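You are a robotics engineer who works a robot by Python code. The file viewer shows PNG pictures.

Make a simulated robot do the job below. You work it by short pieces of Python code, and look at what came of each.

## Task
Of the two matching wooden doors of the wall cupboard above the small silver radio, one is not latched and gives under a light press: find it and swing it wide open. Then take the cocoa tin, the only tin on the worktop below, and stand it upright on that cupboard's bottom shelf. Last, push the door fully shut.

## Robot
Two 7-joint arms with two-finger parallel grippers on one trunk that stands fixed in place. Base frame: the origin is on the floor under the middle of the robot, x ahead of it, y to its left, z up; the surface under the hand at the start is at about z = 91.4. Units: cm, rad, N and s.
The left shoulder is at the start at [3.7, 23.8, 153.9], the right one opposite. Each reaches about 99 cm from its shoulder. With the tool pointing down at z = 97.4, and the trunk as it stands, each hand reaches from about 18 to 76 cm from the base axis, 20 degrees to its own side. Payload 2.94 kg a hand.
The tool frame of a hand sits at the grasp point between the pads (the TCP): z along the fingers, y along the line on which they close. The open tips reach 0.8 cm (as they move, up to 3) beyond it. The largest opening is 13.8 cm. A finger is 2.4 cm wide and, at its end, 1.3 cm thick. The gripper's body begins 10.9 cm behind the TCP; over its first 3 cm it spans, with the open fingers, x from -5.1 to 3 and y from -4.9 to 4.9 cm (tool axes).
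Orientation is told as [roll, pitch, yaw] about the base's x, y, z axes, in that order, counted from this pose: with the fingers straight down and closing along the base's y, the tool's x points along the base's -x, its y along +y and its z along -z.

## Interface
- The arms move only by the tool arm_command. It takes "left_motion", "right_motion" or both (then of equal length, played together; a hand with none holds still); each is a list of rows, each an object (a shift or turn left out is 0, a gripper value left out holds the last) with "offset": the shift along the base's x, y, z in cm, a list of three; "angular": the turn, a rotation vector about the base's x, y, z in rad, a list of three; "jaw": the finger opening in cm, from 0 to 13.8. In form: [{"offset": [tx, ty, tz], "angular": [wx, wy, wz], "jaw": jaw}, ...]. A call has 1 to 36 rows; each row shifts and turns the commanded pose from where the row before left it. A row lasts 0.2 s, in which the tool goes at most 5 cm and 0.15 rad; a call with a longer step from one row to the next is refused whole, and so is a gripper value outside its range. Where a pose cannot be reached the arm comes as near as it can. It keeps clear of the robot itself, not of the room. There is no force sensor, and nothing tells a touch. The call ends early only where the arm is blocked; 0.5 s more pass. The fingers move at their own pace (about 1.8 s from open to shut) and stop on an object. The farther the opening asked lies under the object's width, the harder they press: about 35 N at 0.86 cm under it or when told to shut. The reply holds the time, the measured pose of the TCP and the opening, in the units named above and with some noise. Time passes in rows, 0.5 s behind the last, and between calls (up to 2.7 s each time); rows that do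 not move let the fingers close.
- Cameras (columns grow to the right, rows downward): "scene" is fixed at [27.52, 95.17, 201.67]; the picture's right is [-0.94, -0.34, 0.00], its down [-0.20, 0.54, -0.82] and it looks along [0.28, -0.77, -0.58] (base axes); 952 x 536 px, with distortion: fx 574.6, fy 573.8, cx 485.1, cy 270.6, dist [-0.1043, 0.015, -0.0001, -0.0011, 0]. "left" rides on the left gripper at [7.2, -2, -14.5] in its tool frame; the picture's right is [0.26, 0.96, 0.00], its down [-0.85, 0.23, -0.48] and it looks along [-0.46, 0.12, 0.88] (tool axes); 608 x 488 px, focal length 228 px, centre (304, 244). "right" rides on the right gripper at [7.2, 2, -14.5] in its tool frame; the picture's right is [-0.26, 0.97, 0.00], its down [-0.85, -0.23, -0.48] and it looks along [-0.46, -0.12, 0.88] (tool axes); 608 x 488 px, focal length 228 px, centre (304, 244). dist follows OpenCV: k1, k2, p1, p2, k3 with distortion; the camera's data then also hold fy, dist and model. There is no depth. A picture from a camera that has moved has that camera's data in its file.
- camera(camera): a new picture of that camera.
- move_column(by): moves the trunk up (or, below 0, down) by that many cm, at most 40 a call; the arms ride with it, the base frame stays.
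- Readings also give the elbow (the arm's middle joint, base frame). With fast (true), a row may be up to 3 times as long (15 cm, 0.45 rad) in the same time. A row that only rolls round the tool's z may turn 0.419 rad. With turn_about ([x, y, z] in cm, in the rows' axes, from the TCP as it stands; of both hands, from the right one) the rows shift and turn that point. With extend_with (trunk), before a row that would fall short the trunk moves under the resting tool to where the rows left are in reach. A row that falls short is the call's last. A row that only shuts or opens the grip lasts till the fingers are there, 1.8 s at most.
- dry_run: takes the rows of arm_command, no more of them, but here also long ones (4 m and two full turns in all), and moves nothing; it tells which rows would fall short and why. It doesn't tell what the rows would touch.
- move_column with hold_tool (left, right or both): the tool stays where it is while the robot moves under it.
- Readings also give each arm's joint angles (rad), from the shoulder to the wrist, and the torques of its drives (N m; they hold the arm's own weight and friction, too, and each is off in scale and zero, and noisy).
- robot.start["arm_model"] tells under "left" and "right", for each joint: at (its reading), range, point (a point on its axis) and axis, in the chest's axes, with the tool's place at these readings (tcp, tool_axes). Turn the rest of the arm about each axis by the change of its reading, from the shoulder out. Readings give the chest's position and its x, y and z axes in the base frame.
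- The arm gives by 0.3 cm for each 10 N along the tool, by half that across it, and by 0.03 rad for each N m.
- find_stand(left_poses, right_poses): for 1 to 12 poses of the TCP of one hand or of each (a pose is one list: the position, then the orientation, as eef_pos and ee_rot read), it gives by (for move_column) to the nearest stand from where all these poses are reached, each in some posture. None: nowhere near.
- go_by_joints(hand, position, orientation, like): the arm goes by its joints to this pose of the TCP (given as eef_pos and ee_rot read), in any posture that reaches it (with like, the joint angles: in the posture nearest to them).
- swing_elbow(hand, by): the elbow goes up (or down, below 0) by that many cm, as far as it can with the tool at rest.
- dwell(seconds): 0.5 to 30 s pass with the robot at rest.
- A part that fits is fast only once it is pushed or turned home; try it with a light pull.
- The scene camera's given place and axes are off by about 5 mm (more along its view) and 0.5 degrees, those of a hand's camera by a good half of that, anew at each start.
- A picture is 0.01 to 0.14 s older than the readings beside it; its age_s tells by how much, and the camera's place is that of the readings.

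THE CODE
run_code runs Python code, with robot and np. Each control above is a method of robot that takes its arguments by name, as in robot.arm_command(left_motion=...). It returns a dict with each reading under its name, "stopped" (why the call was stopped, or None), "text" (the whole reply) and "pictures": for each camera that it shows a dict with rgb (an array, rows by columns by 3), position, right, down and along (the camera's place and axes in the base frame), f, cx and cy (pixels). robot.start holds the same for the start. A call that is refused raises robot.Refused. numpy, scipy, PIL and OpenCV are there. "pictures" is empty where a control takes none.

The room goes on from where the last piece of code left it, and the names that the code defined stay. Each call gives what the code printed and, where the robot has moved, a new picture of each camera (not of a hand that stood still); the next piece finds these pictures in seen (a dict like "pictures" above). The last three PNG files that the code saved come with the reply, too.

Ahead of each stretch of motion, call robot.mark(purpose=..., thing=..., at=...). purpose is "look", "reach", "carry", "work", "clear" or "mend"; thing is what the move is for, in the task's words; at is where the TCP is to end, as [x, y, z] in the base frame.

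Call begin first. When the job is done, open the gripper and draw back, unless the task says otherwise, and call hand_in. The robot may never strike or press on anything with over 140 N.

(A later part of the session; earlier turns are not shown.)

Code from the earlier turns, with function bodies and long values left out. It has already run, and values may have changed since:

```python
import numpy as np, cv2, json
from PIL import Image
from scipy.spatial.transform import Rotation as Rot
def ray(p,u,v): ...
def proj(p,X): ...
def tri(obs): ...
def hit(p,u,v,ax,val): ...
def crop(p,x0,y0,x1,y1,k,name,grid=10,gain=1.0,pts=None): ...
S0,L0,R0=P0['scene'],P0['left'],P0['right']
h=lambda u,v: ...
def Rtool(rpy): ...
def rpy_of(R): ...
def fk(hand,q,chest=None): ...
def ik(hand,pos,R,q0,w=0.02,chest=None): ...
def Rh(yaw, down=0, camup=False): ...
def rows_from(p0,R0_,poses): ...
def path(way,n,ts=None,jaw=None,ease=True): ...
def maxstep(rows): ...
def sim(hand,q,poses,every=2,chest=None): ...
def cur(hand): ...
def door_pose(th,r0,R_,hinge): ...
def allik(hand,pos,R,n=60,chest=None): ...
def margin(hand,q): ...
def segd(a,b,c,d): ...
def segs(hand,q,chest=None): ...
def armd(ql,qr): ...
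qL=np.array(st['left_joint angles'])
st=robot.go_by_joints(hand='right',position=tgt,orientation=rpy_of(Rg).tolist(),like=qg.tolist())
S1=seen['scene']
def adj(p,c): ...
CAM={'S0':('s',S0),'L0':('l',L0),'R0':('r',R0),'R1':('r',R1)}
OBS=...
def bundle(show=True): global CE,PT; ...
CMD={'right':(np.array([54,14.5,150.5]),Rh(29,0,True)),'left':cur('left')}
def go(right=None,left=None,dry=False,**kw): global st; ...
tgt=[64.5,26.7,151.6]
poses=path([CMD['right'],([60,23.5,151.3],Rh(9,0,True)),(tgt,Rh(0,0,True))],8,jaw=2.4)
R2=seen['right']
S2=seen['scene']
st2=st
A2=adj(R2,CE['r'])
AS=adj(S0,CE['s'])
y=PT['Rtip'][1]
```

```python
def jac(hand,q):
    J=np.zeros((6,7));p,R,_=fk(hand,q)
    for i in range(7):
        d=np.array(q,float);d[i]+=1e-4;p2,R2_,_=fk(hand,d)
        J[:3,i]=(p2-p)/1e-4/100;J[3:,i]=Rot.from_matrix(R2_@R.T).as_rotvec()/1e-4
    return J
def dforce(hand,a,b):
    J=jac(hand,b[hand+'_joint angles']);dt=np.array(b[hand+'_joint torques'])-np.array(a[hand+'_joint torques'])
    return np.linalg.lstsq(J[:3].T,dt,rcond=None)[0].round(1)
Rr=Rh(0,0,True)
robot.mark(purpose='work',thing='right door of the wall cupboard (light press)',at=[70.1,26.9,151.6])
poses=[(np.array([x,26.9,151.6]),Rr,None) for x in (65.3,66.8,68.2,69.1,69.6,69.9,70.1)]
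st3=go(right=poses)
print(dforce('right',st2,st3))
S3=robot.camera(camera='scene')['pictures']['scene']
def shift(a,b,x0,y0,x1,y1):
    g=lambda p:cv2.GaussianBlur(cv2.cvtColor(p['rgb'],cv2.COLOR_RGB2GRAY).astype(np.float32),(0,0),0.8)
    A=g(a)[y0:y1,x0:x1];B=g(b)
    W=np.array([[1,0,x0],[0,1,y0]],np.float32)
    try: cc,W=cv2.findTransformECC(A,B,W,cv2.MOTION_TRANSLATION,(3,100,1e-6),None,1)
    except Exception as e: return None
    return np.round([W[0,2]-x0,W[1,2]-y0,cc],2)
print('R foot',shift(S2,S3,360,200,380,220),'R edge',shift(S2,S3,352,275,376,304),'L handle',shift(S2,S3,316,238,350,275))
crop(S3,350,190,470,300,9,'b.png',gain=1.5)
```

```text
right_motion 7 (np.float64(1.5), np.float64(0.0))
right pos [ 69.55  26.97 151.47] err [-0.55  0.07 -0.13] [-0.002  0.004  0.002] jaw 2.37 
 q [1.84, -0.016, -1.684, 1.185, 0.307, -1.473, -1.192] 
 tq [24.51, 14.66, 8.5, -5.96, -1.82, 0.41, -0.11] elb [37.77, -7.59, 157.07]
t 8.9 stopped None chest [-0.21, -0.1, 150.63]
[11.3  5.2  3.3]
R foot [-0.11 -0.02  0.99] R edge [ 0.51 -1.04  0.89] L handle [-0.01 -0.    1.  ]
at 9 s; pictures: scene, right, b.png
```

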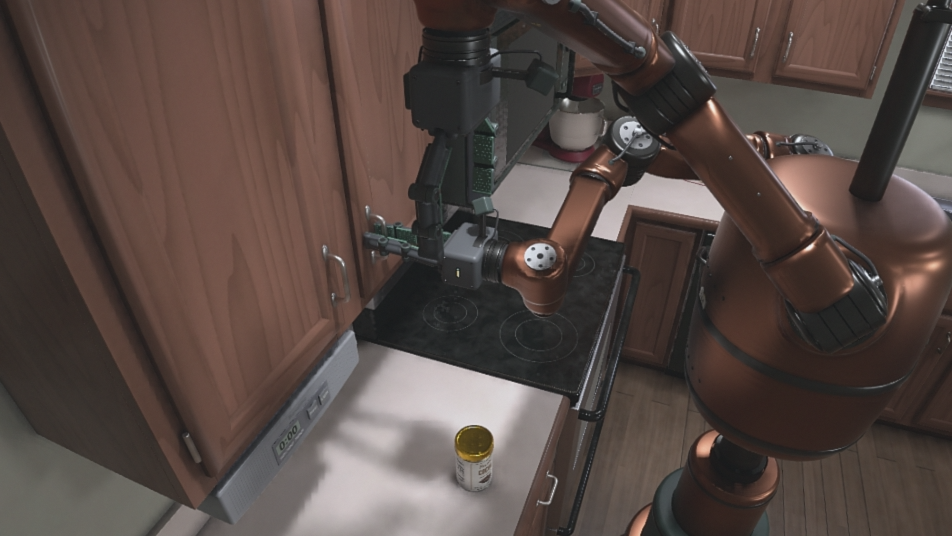

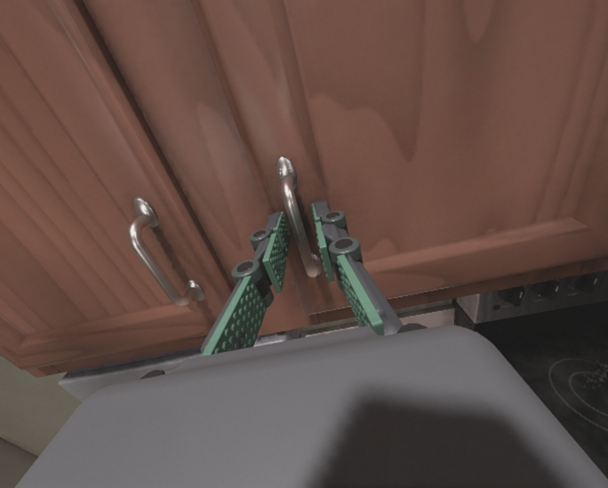

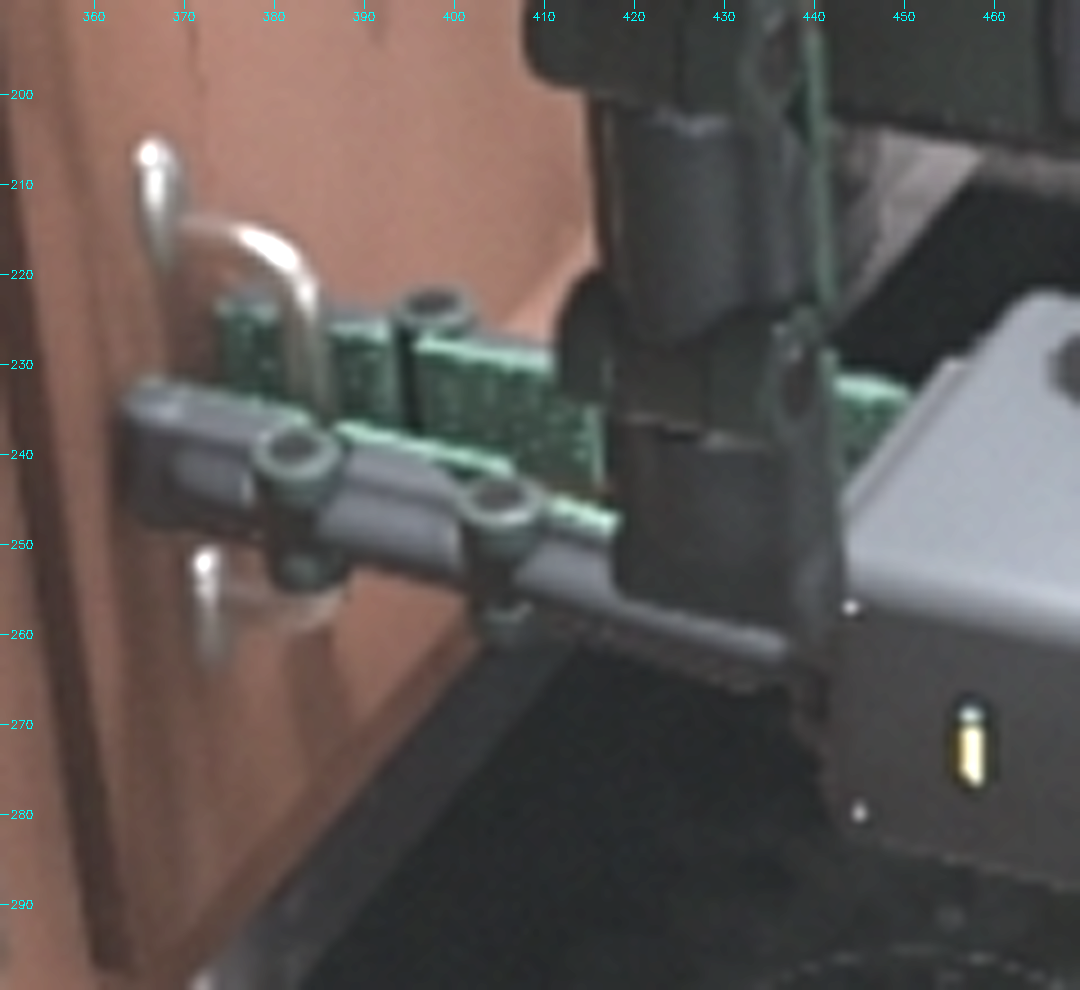

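```python
def avg(n=6,cam='scene'):
    ps=[robot.camera(camera=cam)['pictures'][cam] for i in range(n)]
    q=dict(ps[0]);q['rgb']=np.mean([p['rgb'] for p in ps],0).round().astype(np.uint8);return q
S3a=avg()
Sref=dict(S0);Sref['rgb']=np.mean([S0['rgb'],S1['rgb'],S2['rgb']],0).round().astype(np.uint8)
def prof(p,y0,y1,xc,w=9):
    g=cv2.cvtColor(p['rgb'],cv2.COLOR_RGB2GRAY).astype(np.float32)
    return np.mean([np.interp(xc(y)+np.arange(-w,w+1),np.arange(952),g[y]) for y in range(y0,y1)],0)
xc=lambda y:322+(y-0)*(362-322)/297
for y0,y1 in ((10,80),(80,160),(160,200)):
    a=prof(Sref,y0,y1,xc);b=prof(S3a,y0,y1,xc);print(a.round(0));print(b.round(0))
for nm,bx in {'Rfoot':(361,200,374,214),'Rbend':(374,210,388,222),'Rlow':(368,249,378,259),'grain':(345,20,400,120),'Lh':(316,238,350,275),'Lgrain':(180,100,290,300)}.items():
    print(nm,shift(S2,S3a,*bx),shift(S0,S2,*bx))
d=np.clip(128+4*(S3a['rgb'].astype(float)-Sref['rgb']),0,255).astype(np.uint8)
Image.fromarray(cv2.resize(d[0:340,280:480],None,fx=3,fy=3,interpolation=cv2.INTER_NEAREST)).save('a.png')
```

```text
[77. 74. 70. 66. 58. 42. 38. 39. 40. 42. 53. 70. 76. 78. 80. 81. 82. 85.
 91.]
[77. 74. 70. 67. 59. 42. 38. 39. 40. 42. 55. 70. 76. 77. 80. 81. 82. 86.
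 92.]
[83. 79. 76. 72. 65. 47. 39. 40. 40. 43. 57. 71. 76. 78. 79. 79. 78. 80.
 86.]
[83. 80. 76. 73. 65. 46. 39. 40. 40. 44. 58. 72. 76. 78. 79. 79. 78. 81.
 87.]
[79. 75. 71. 69. 66. 54. 40. 39. 40. 42. 53. 67. 73. 75. 76. 75. 74. 74.
 80.]
[79. 75. 72. 70. 67. 53. 39. 39. 40. 42. 54. 68. 73. 75. 76. 76. 74. 75.
 81.]
Rfoot [-0.14 -0.13  1.  ] [-0.08 -0.02  1.  ]
Rbend [-0.1   0.03  1.  ] [-0.13 -0.04  1.  ]
Rlow [ 0.16 -0.06  0.92] [0.01 0.01 1.  ]
grain [-0.12  0.04  1.  ] [0.12 0.27 0.98]
Lh [-0.01  0.    1.  ] [-0.03 -0.06  1.  ]
Lgrain [-0.01 -0.03  1.  ] [0.04 0.07 0.99]
at 9 s; pictures: a.png
```

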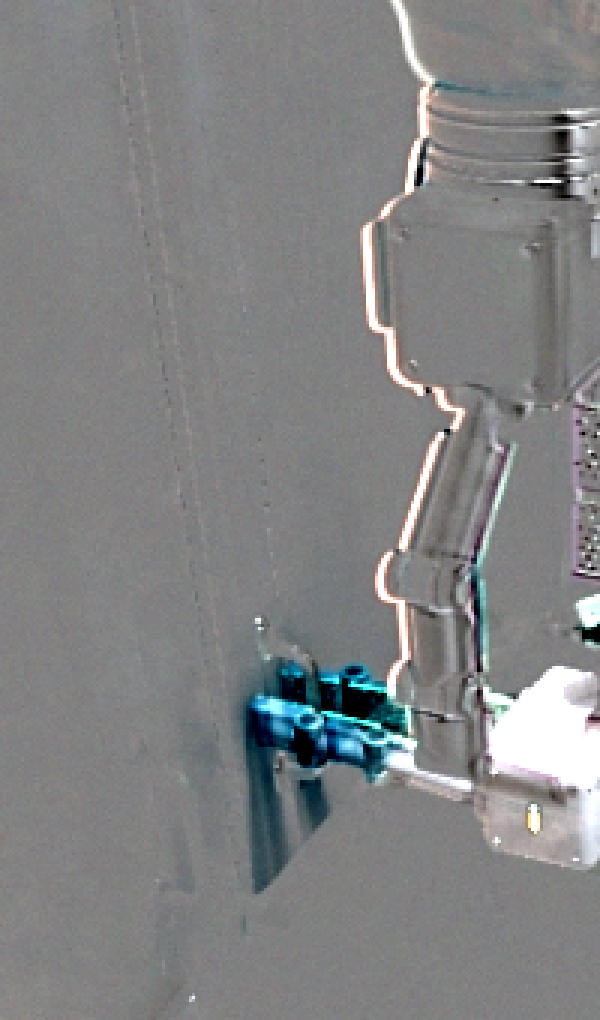

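```python
robot.mark(purpose='clear',thing='right door of the wall cupboard',at=[65.0,26.9,151.6])
poses=[(np.array([x,26.9,151.6]),Rr,None) for x in (69.2,67.3,65.6,65.0)]
st4=go(right=poses)
S4=avg(4)
for nm,bx in {'Rfoot':(361,200,374,214),'Rbend':(374,210,388,222),'grain':(345,20,400,120),'Lh':(316,238,350,275)}.items():
    print(nm,shift(S2,S4,*bx))
for yaw in (8,12,18):
    q,e=ik('right',np.array([69.8,39,151.6]),Rh(yaw,0,True),np.array(st['right_joint angles']),w=0.003);print(yaw,q.round(2),e,fk('right',q)[2][3].round(0),armd(qL,q))
```

```text
right_motion 4 (np.float64(1.9), np.float64(0.0))
right pos [ 64.92  26.97 151.56] err [-0.08  0.07 -0.04] [-0.002  0.004  0.004] jaw 2.37 
 q [1.845, 0.009, -1.646, 1.349, 0.298, -1.614, -1.183] 
 tq [23.07, 11.87, 9.19, -2.37, -1.48, -0.43, -0.06] elb [37.81, -8.16, 157.92]
t 10.8 stopped None chest [0.13, 0.02, 150.68]
Rfoot [-0.15 -0.18  1.  ]
Rbend [-0.17 -0.08  1.  ]
grain [-0.1   0.07  1.  ]
Lh [0.   0.01 1.  ]
8 [ 1.89 -0.36 -1.76  0.6   0.42 -1.1  -1.25] 1.8460924057039e-05 [ 31.   3. 154.] (np.float64(13.3), 'fing', 'cam')
12 [ 1.88 -0.27 -1.73  0.75  0.34 -1.09 -1.21] 1.0283106911929428e-05 [ 33.   0. 155.] (np.float64(14.1), 'fing', 'cam')
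18 [ 1.86 -0.17 -1.72  0.89  0.25 -1.03 -1.17] 6.290165903032835e-06 [ 35.  -3. 156.] (np.float64(15.3), 'fing', 'cam')
at 11 s; pictures: scene, right
```

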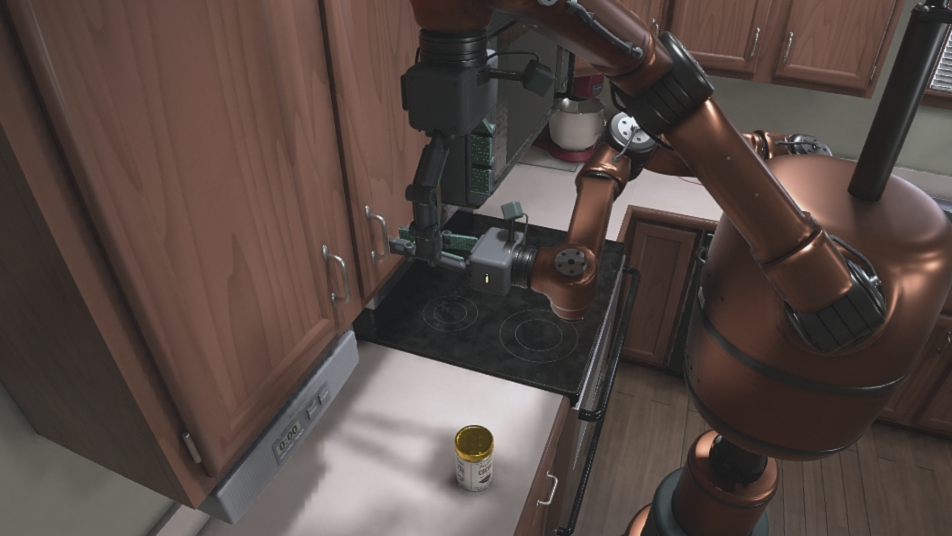

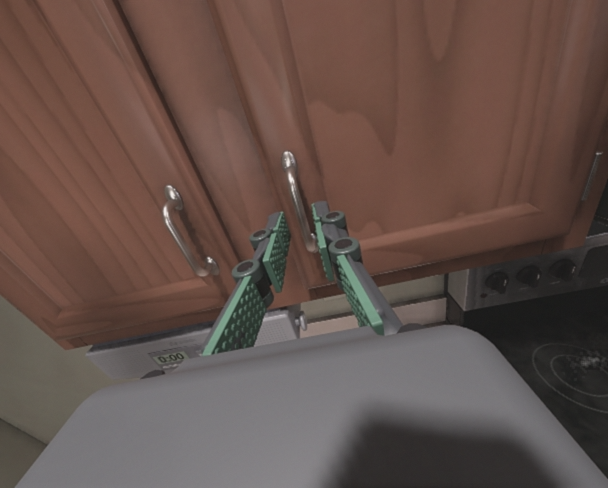

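```python
Rl=Rh(15,0,True)
robot.mark(purpose='work',thing='left door of the wall cupboard (light press)',at=[69.7,39.0,151.6])
poses=[([64.9,28.0,151.6],Rh(1.5,0,True)),([64.7,30.6,151.6],Rh(5,0,True)),([64.6,33.8,151.6],Rh(9.5,0,True)),([64.7,36.5,151.6],Rh(13.5,0,True)),([65.3,37.8,151.6],Rl),
       ([66.5,38.2,151.6],Rl),([67.9,38.6,151.6],Rl),([68.8,38.85,151.6],Rl),([69.35,39.0,151.6],Rl),([69.7,39.0,151.6],Rl)]
d=go(right=poses,dry=True)
if 'every row' in d['text']:
    st5=go(right=poses)
    S5=avg(5)
    for nm,bx in {'Lfoot':(318,240,331,256),'Llow':(328,290,338,308),'Lgrain':(230,60,310,200),'Lgrain2':(180,100,290,300),'Rgrain':(345,20,400,120)}.items():
        print(nm,shift(S4,S5,*bx))
    d=np.clip(128+4*(S5['rgb'].astype(float)-S4['rgb']),0,255).astype(np.uint8)
    Image.fromarray(cv2.resize(d[0:536,0:480],None,fx=2,fy=2,interpolation=cv2.INTER_NEAREST)).save('a.png')
    crop(S5,300,220,420,340,8,'b.png',gain=1.5)
```

```text
right_motion 10 (np.float64(3.2), np.float64(0.079))
every row is in reach
right_motion 10 (np.float64(3.2), np.float64(0.079))
right pos [ 69.2   38.98 151.71] err [-0.5  -0.02  0.11] [-0.001 -0.001 -0.001] jaw 2.37 
 q [1.873, -0.209, -1.707, 0.845, 0.283, -1.086, -1.206] 
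 tq [22.08, 15.87, 6.15, -6.15, -0.92, 0.18, -0.08] elb [33.9, -1.51, 155.08]
t 13.2 stopped None chest [-0.1, -0.04, 150.21]
Lfoot [-0.03 -0.02  1.  ]
Llow [0.09 0.88 0.83]
Lgrain [0.02 0.16 1.  ]
Lgrain2 [0.01 0.08 1.  ]
Rgrain [-0.01  0.01  1.  ]
at 13 s; pictures: scene, right, a.png, b.png
```

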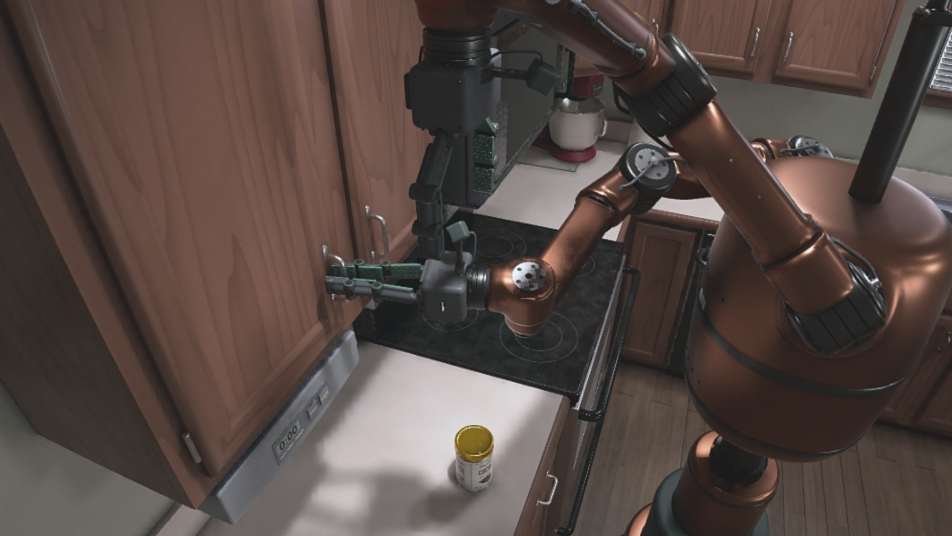

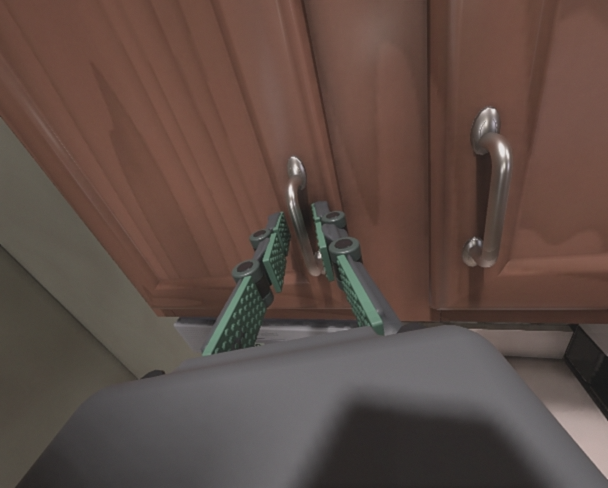

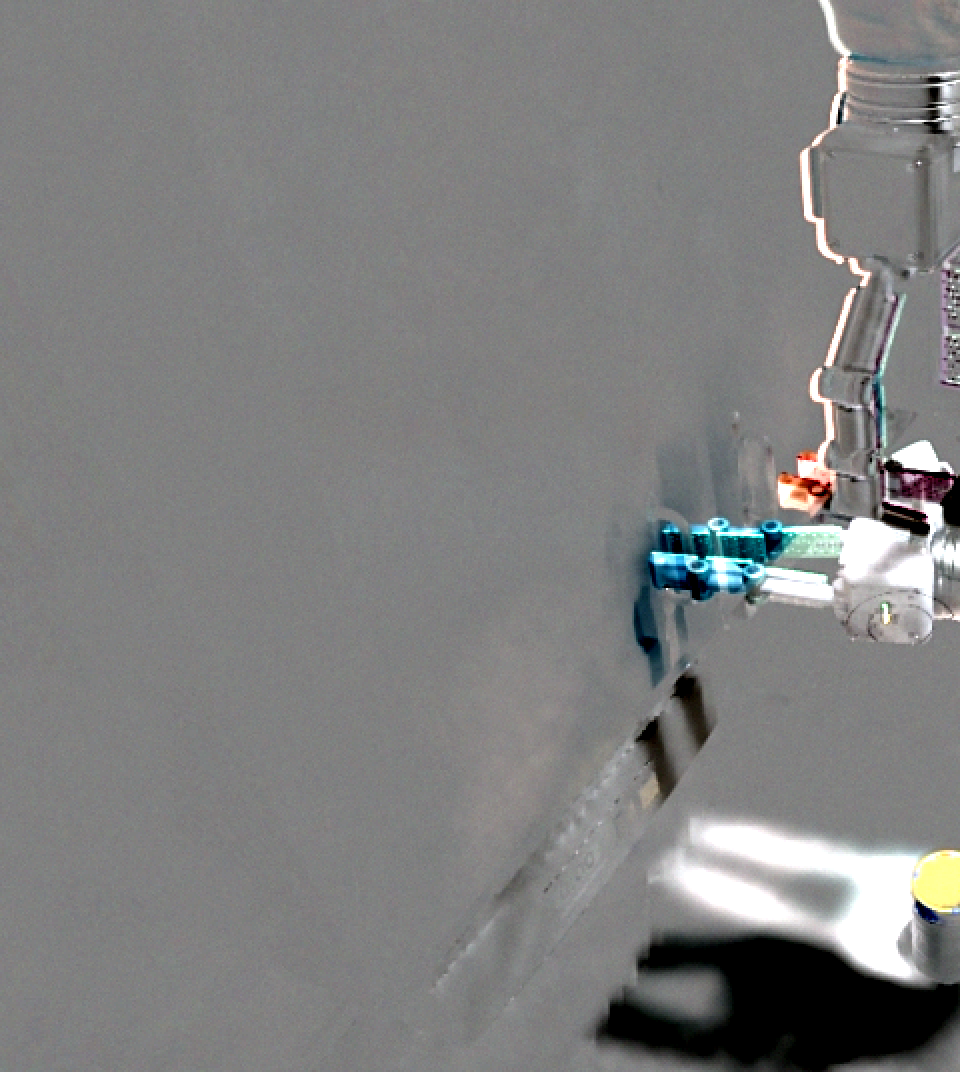

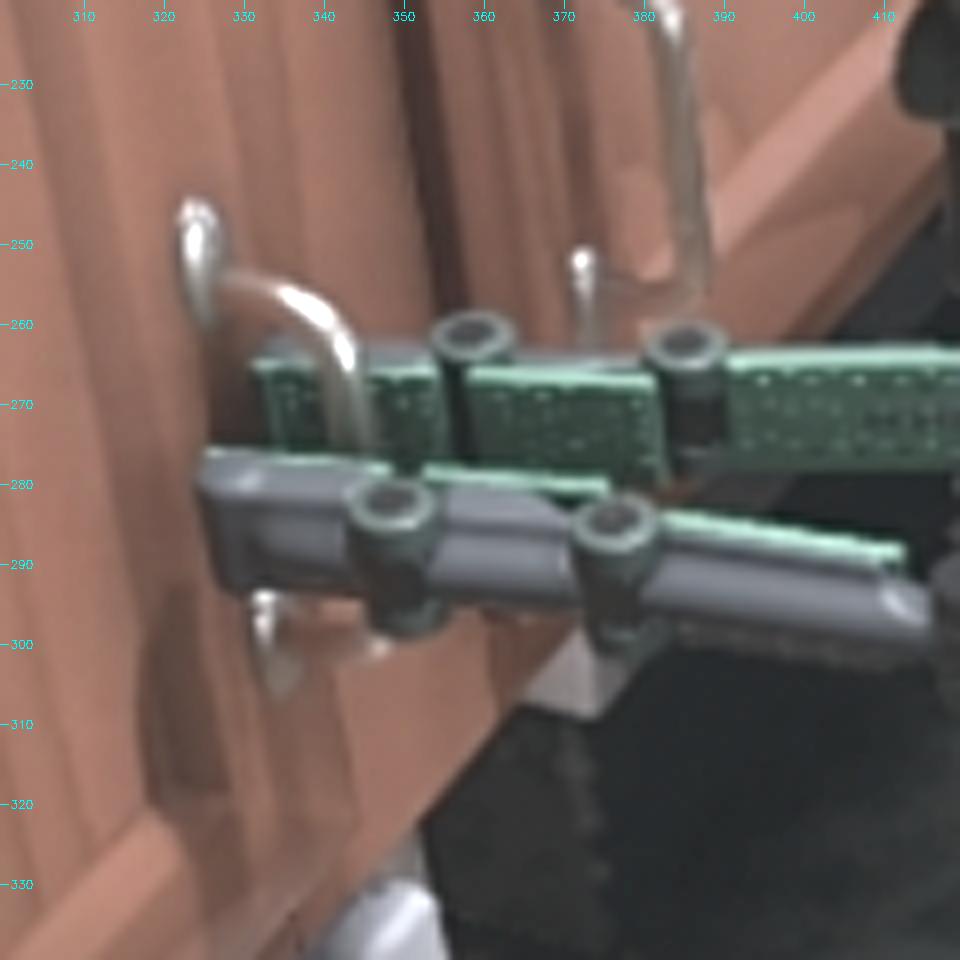

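```python
robot.mark(purpose='reach',thing='handle of the right door',at=[68.8,26.95,151.6])
poses=[([68.8,38.85,151.6],Rl),([66.9,38.3,151.6],Rl),([65.3,37.7,151.6],Rl),([64.7,36.0,151.6],Rh(13,0,True)),([64.6,33.0,151.6],Rh(8.5,0,True)),([64.7,29.8,151.6],Rh(4,0,True)),
       ([65.0,27.6,151.6],Rh(1,0,True)),([65.7,26.95,151.6],Rr),([67.0,26.92,151.6],Rr),([68.2,26.9,151.6],Rr),([68.8,26.9,151.6],Rr),([68.8,26.9,151.6],Rr,0.0)]
d=go(right=poses,dry=True)
if 'every row' in d['text']:
    st6=go(right=poses)
    S6=avg(3)
    crop(S6,350,190,470,300,9,'b.png',gain=1.5)
    print(shift(S4,S6,361,200,374,214))
```

```text
right_motion 12 (np.float64(3.2), np.float64(0.079))
every row is in reach
right_motion 12 (np.float64(3.2), np.float64(0.079))
right pos [ 68.73  26.91 151.71] err [-0.07  0.01  0.11] [-0.004 -0.002  0.001] jaw 0.76 
 q [1.847, -0.007, -1.676, 1.223, 0.304, -1.504, -1.189] 
 tq [23.17, 13.22, 8.2, -3.41, -1.31, -0.76, -0.05] elb [37.84, -7.75, 157.43]
t 16.9 stopped None chest [0.15, 0.14, 150.47]
[ 0.5  -0.04  0.98]
at 17 s; pictures: scene, right, b.png
```

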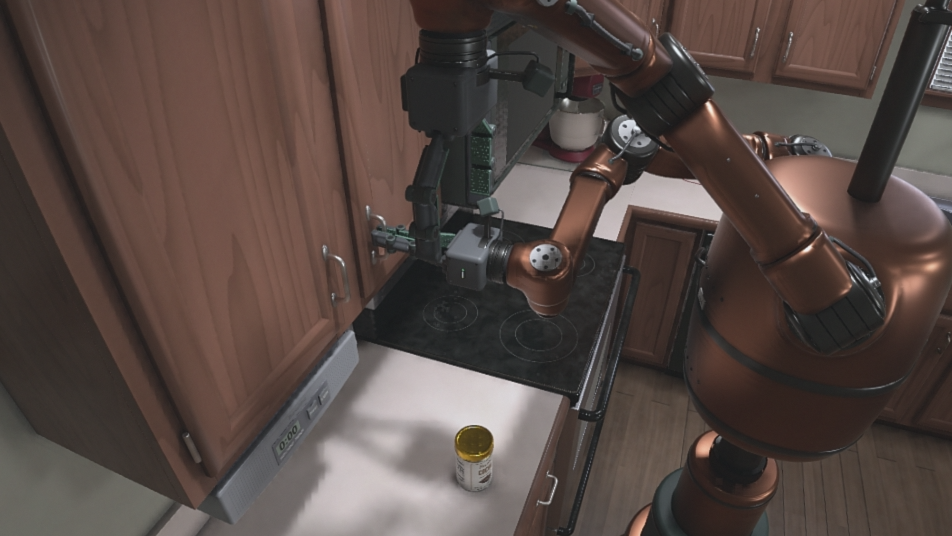

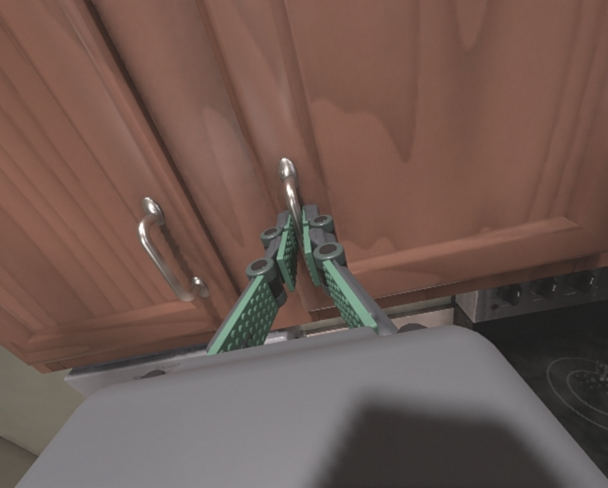

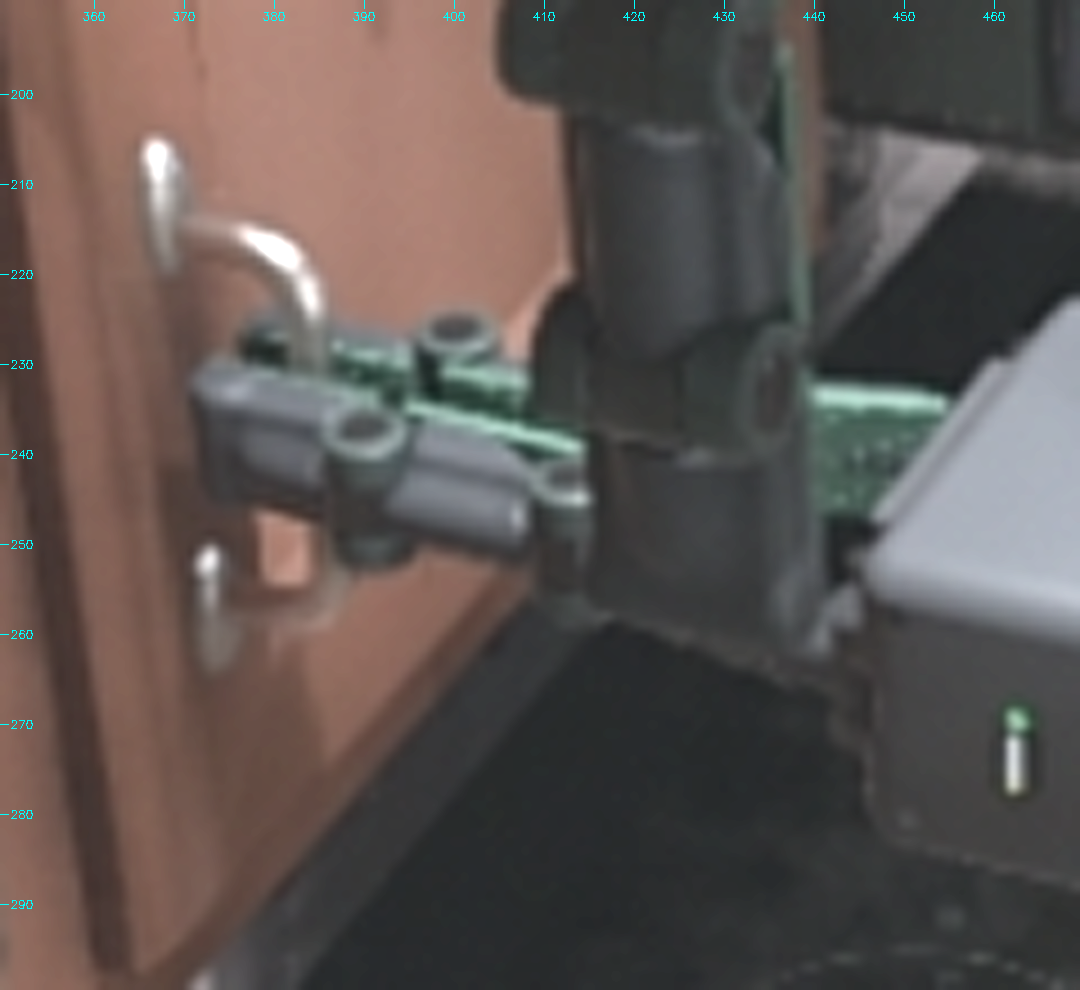

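```python
HR=np.array([73.3,-1.95,0]);G0=np.array([68.8,26.9,151.6])
dp=lambda t:door_pose(t,G0,Rr,HR)
ths=[0.7,2.5]+list(np.arange(6,96,5))
q=sim('right',st['right_joint angles'],[dp(t) for t in ths],1)
d=go(right=[dp(t) for t in ths],dry=True)
```

```text
0 [ 68.  27. 152.] [ 1.84  0.01 -1.68  1.25  0.3  -1.51 -1.18] elb [ 38.  -8. 158.] wr [ 43.  27. 152.] 0.0
1 [ 68.  27. 152.] [ 1.84  0.04 -1.67  1.32  0.28 -1.51 -1.17] elb [ 38.  -9. 158.] wr [ 42.  26. 152.] 0.0
2 [ 66.  26. 152.] [ 1.84  0.1  -1.67  1.44  0.24 -1.52 -1.16] elb [ 39. -11. 159.] wr [ 40.  24. 152.] 0.0
3 [ 63.  26. 152.] [ 1.83  0.18 -1.67  1.6   0.19 -1.52 -1.14] elb [ 40. -14. 159.] wr [ 38.  21. 152.] 0.0
4 [ 61.  25. 152.] [ 1.82  0.25 -1.67  1.74  0.13 -1.5  -1.13] elb [ 40. -17. 160.] wr [ 36.  17. 152.] 0.0
5 [ 59.  23. 152.] [ 1.81  0.33 -1.68  1.86  0.08 -1.47 -1.12] elb [ 41. -20. 160.] wr [ 35.  14. 152.] 0.0
6 [ 57.  22. 152.] [ 1.79  0.41 -1.69  1.98  0.01 -1.43 -1.11] elb [ 41. -23. 161.] wr [ 34.  11. 152.] 0.0
7 [ 55.  20. 152.] [ 1.78  0.49 -1.7   2.08 -0.06 -1.37 -1.1 ] elb [ 41. -26. 161.] wr [ 33.   7. 152.] 0.0
8 [ 53.  19. 152.] [ 1.76  0.58 -1.72  2.16 -0.14 -1.3  -1.09] elb [ 40. -29. 161.] wr [ 32.   4. 152.] 0.0
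9 [ 51.  17. 152.] [ 1.73  0.68 -1.73  2.24 -0.22 -1.2  -1.08] elb [ 40. -33. 161.] wr [ 32.   0. 152.] 0.0
10 [ 49.  15. 152.] [ 1.7   0.78 -1.73  2.29 -0.31 -1.08 -1.06] elb [ 39. -37. 161.] wr [ 32.  -4. 152.] 0.0
11 [ 48.  13. 152.] [ 1.66  0.89 -1.72  2.33 -0.41 -0.93 -1.04] elb [ 37. -41. 160.] wr [ 32.  -7. 152.] 0.0
12 [ 47.  10. 152.] [ 1.6   1.01 -1.69  2.35 -0.53 -0.76 -0.99] elb [ 35. -45. 159.] wr [ 33. -11. 152.] 0.0
13 [ 46.   8. 152.] [ 1.5   1.11 -1.61  2.34 -0.66 -0.55 -0.91] elb [ 32. -49. 158.] wr [ 33. -14. 152.] 0.0
14 [ 45.   6. 152.] [ 1.31  1.2  -1.4   2.3  -0.81 -0.31 -0.82] elb [ 29. -52. 154.] wr [ 35. -18. 152.] 0.0
15 [ 45.   3. 152.] [ 1.    1.19 -1.04  2.26 -0.81 -0.02 -0.9 ] elb [ 26. -54. 147.] wr [ 36. -21. 152.] 0.0
16 [ 44.   1. 152.] [ 0.8   1.15 -0.81  2.21 -0.71  0.21 -1.04] elb [ 24. -55. 143.] wr [ 38. -24. 152.] 0.0
17 [ 44.  -2. 152.] [ 0.69  1.13 -0.67  2.15 -0.62  0.42 -1.15] elb [ 22. -55. 141.] wr [ 40. -27. 152.] 0.0
18 [ 44.  -4. 152.] [ 0.65  1.12 -0.6   2.08 -0.53  0.6  -1.23] elb [ 22. -56. 140.] wr [ 42. -30. 152.] 0.0
19 [ 45.  -7. 152.] [ 0.63  1.12 -0.56  1.99 -0.46  0.78 -1.29] elb [ 21. -56. 139.] wr [ 45. -33. 152.] 0.0
right_motion 20 (np.float64(2.55), np.float64(0.087))
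every row is in reach
at 17 s; pictures: scene
```

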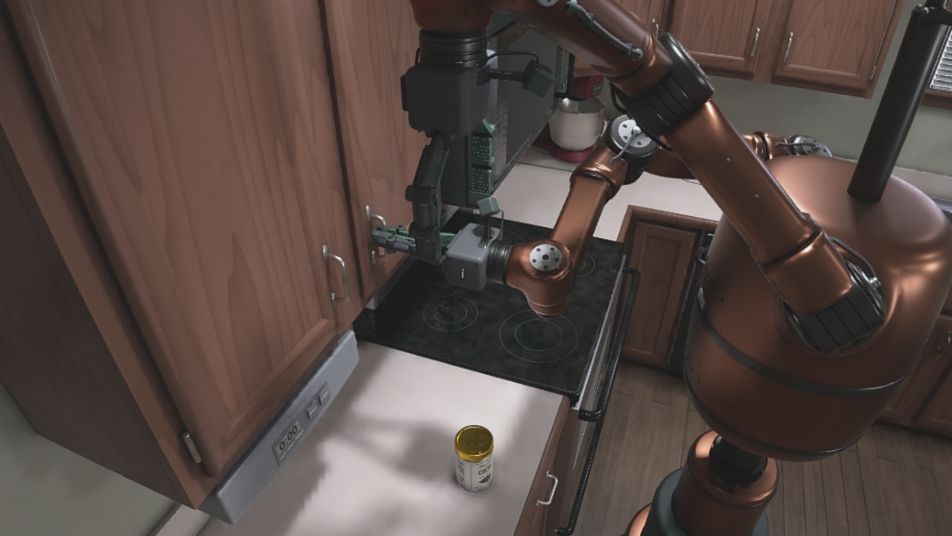

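```python
robot.mark(purpose='work',thing='right door of the wall cupboard (swing open)',at=dp(93)[0].round(1).tolist())
a=go(right=[dp(0.5),dp(1.3)])
S7=robot.camera(camera='scene')['pictures']['scene']
sh=shift(S6,S7,361,200,374,214);print(sh)
e=cur('right')[0]-CMD['right'][0]
if e[0]<0.3 and sh is not None and sh[0]>1.5:
    st7=go(right=[dp(t) for t in (3,7,12,18,24,30,36,41,44,45)])
```

```text
right_motion 2 (np.float64(0.41), np.float64(0.014))
right pos [ 68.22  27.02 151.66] err [0.07 0.23 0.06] [-0.002 -0.002 -0.002] jaw 0.76 
 q [1.845, 0.016, -1.672, 1.269, 0.29, -1.508, -1.182] 
 tq [21.88, 11.72, 8.17, -2.17, -1.16, -0.55, -0.03] elb [38.2, -8.31, 157.52]
t 17.7 stopped None chest [0.18, 0.14, 150.47]
[2.71 0.47 0.99]
right_motion 10 (np.float64(3.06), np.float64(0.105))
right pos [ 49.88  15.13 151.7 ] err [ 0.16 -0.14  0.1 ] [ 0.006 -0.005 -0.002] jaw 0.76 
 q [1.723, 0.759, -1.745, 2.285, -0.3, -1.114, -1.049] 
 tq [19.07, 3.75, 8.19, 2.68, -0.94, 0.71, -0.03] elb [38.87, -35.98, 161.49]
t 20.0 stopped None chest [0.04, -0.11, 150.36]
at 20 s; pictures: scene, right
```

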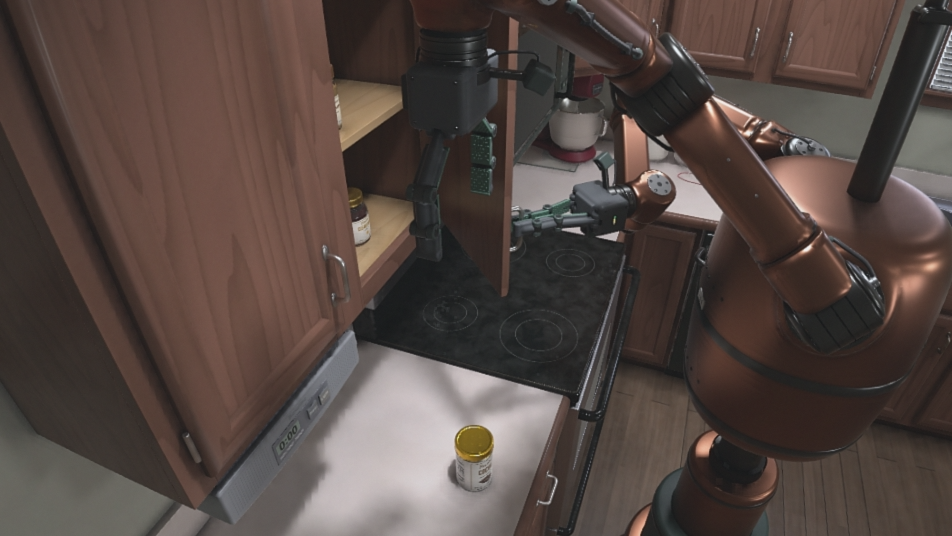

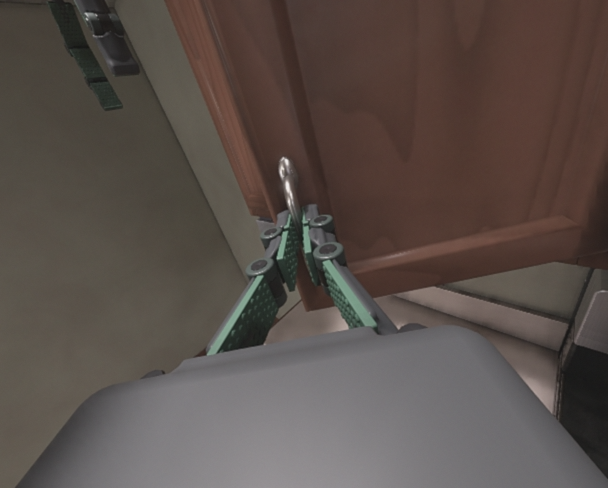

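```python
def dp2(t):
    p,R=dp(t);r=p-HR;r[2]=0;r/=np.linalg.norm(r)
    return p-r*np.interp(t,[0,45,52,100],[0,0.0,0.15,0.25]),R
st8=go(right=[dp2(t) for t in (46.5,50,55,60,65,70,75,80,84.5,88,90)])
```

```text
right_motion 11 (np.float64(2.54), np.float64(0.087))
right pos [ 44.83  -6.56 151.62] err [ 0.15 -0.15  0.02] [-0.002  0.    -0.006] jaw 0.76 
 q [0.592, 1.002, -0.429, 1.972, -0.661, 0.833, -1.112] 
 tq [15.67, 10.69, 7.33, 5.75, 0.79, 1.42, -0.05] elb [22.31, -53.72, 135.76]
t 23.0 stopped None chest [0.07, -0.08, 150.31]
at 23 s; pictures: scene, right
```

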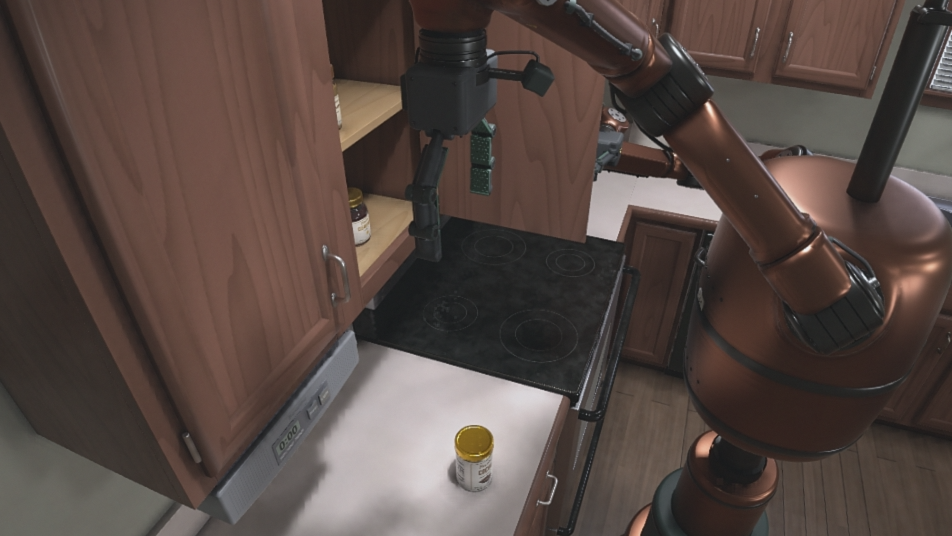

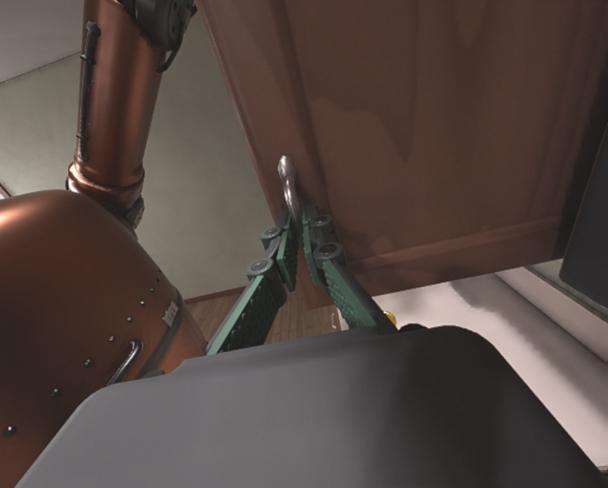

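```python
S8=avg(5);A8=adj(S8,CE['s'])
crop(S8,310,40,450,300,4,'a.png',gain=1.4)
crop(S8,335,170,435,290,9,'b.png',gain=1.4)
print('door corner',hit(A8,586,241.5,2,140.1))
```

```text
door corner [ 41.4   -1.66 140.1 ]
at 23 s; pictures: a.png, b.png
```

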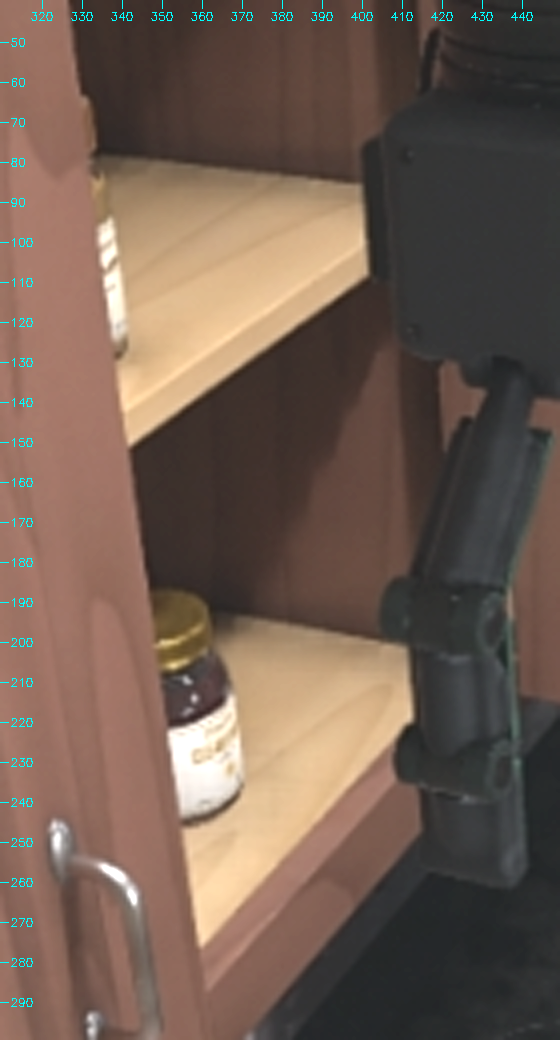

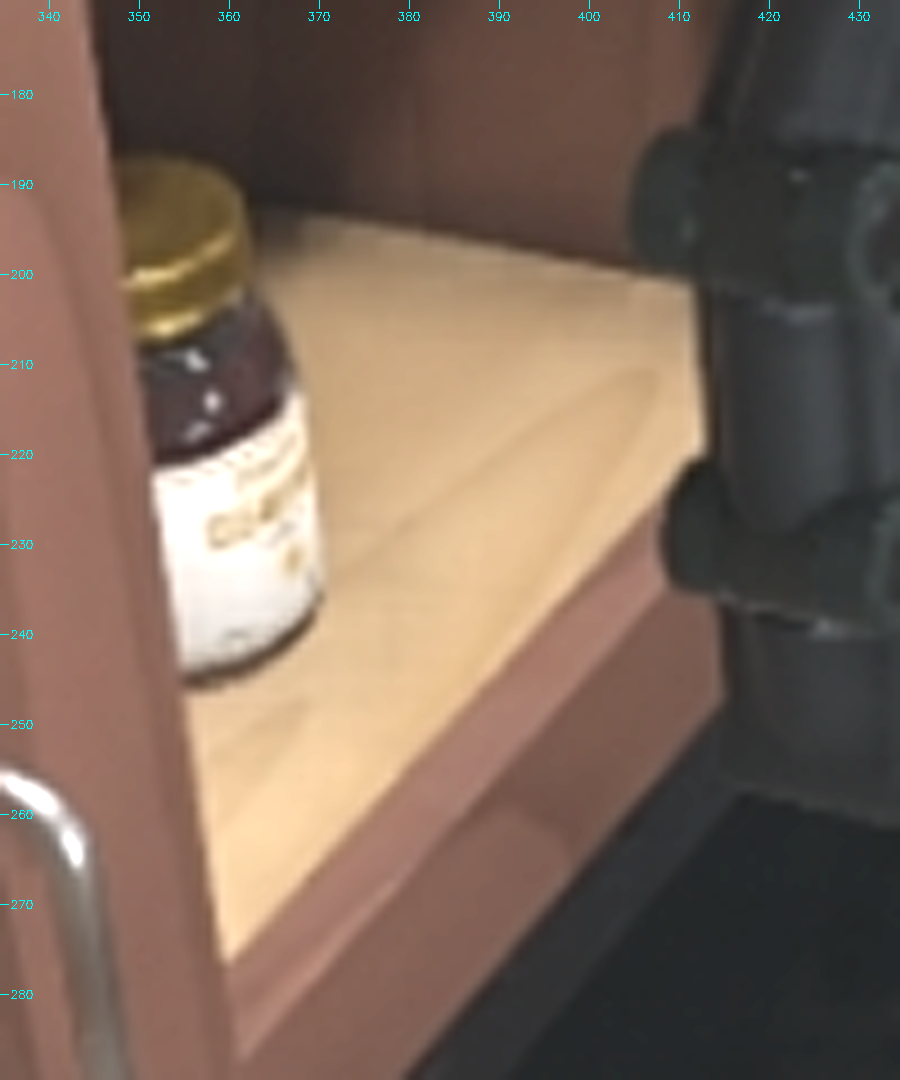

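```python
print('rail front top',hit(A8,361.5,287,0,74.6),hit(A8,408,236,0,74.55),'rail bottom',hit(A8,382,287,0,74.6),hit(A8,414,247.5,0,74.55))
z=hit(A8,361.5,287,0,74.6)[2]
print('rail back top',hit(A8,360,276.5,2,z),hit(A8,408,225,2,z))
for zz in (z,z-1,z-2): print(zz,'side wall',hit(A8,368,193.3,2,zz),hit(A8,405,200,2,zz),'jar front',hit(A8,357,245.7,2,zz),'jar side',hit(A8,370.6,234,2,zz))
print('upper shelf',hit(A8,343,150.5,0,76.7),hit(A8,401,109.5,0,76.7),hit(A8,342,142,0,76.7))
L8=robot.camera(camera='left')['pictures']['left']
crop(L8,0,150,300,420,4,'a.png',gain=1.4,grid=20)
```

```text
rail front top [ 74.6   28.35 141.18] [ 74.55  10.35 141.03] rail bottom [ 74.6   21.86 136.55] [ 74.55   8.24 137.  ]
rail back top [ 76.42  25.74 141.18] [ 76.3    6.8  141.18]
141.18 side wall [ 90.77  -2.34 141.18] [ 81.63  -2.44 141.18] jar front [ 82.07  17.17 141.18] jar side [ 81.72  12.52 141.18]
140.18 side wall [ 91.81  -3.95 140.18] [ 82.52  -4.06 140.18] jar front [ 82.97  15.88 140.18] jar side [ 82.61  11.14 140.18]
139.18 side wall [ 92.86  -5.57 139.18] [ 83.41  -5.68 139.18] jar front [ 83.87  14.59 139.18] jar side [ 83.5    9.77 139.18]
upper shelf [ 76.7   25.06 164.99] [ 76.7    5.33 164.88] [ 76.7   25.02 166.39]
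at 23 s; pictures: a.png
```

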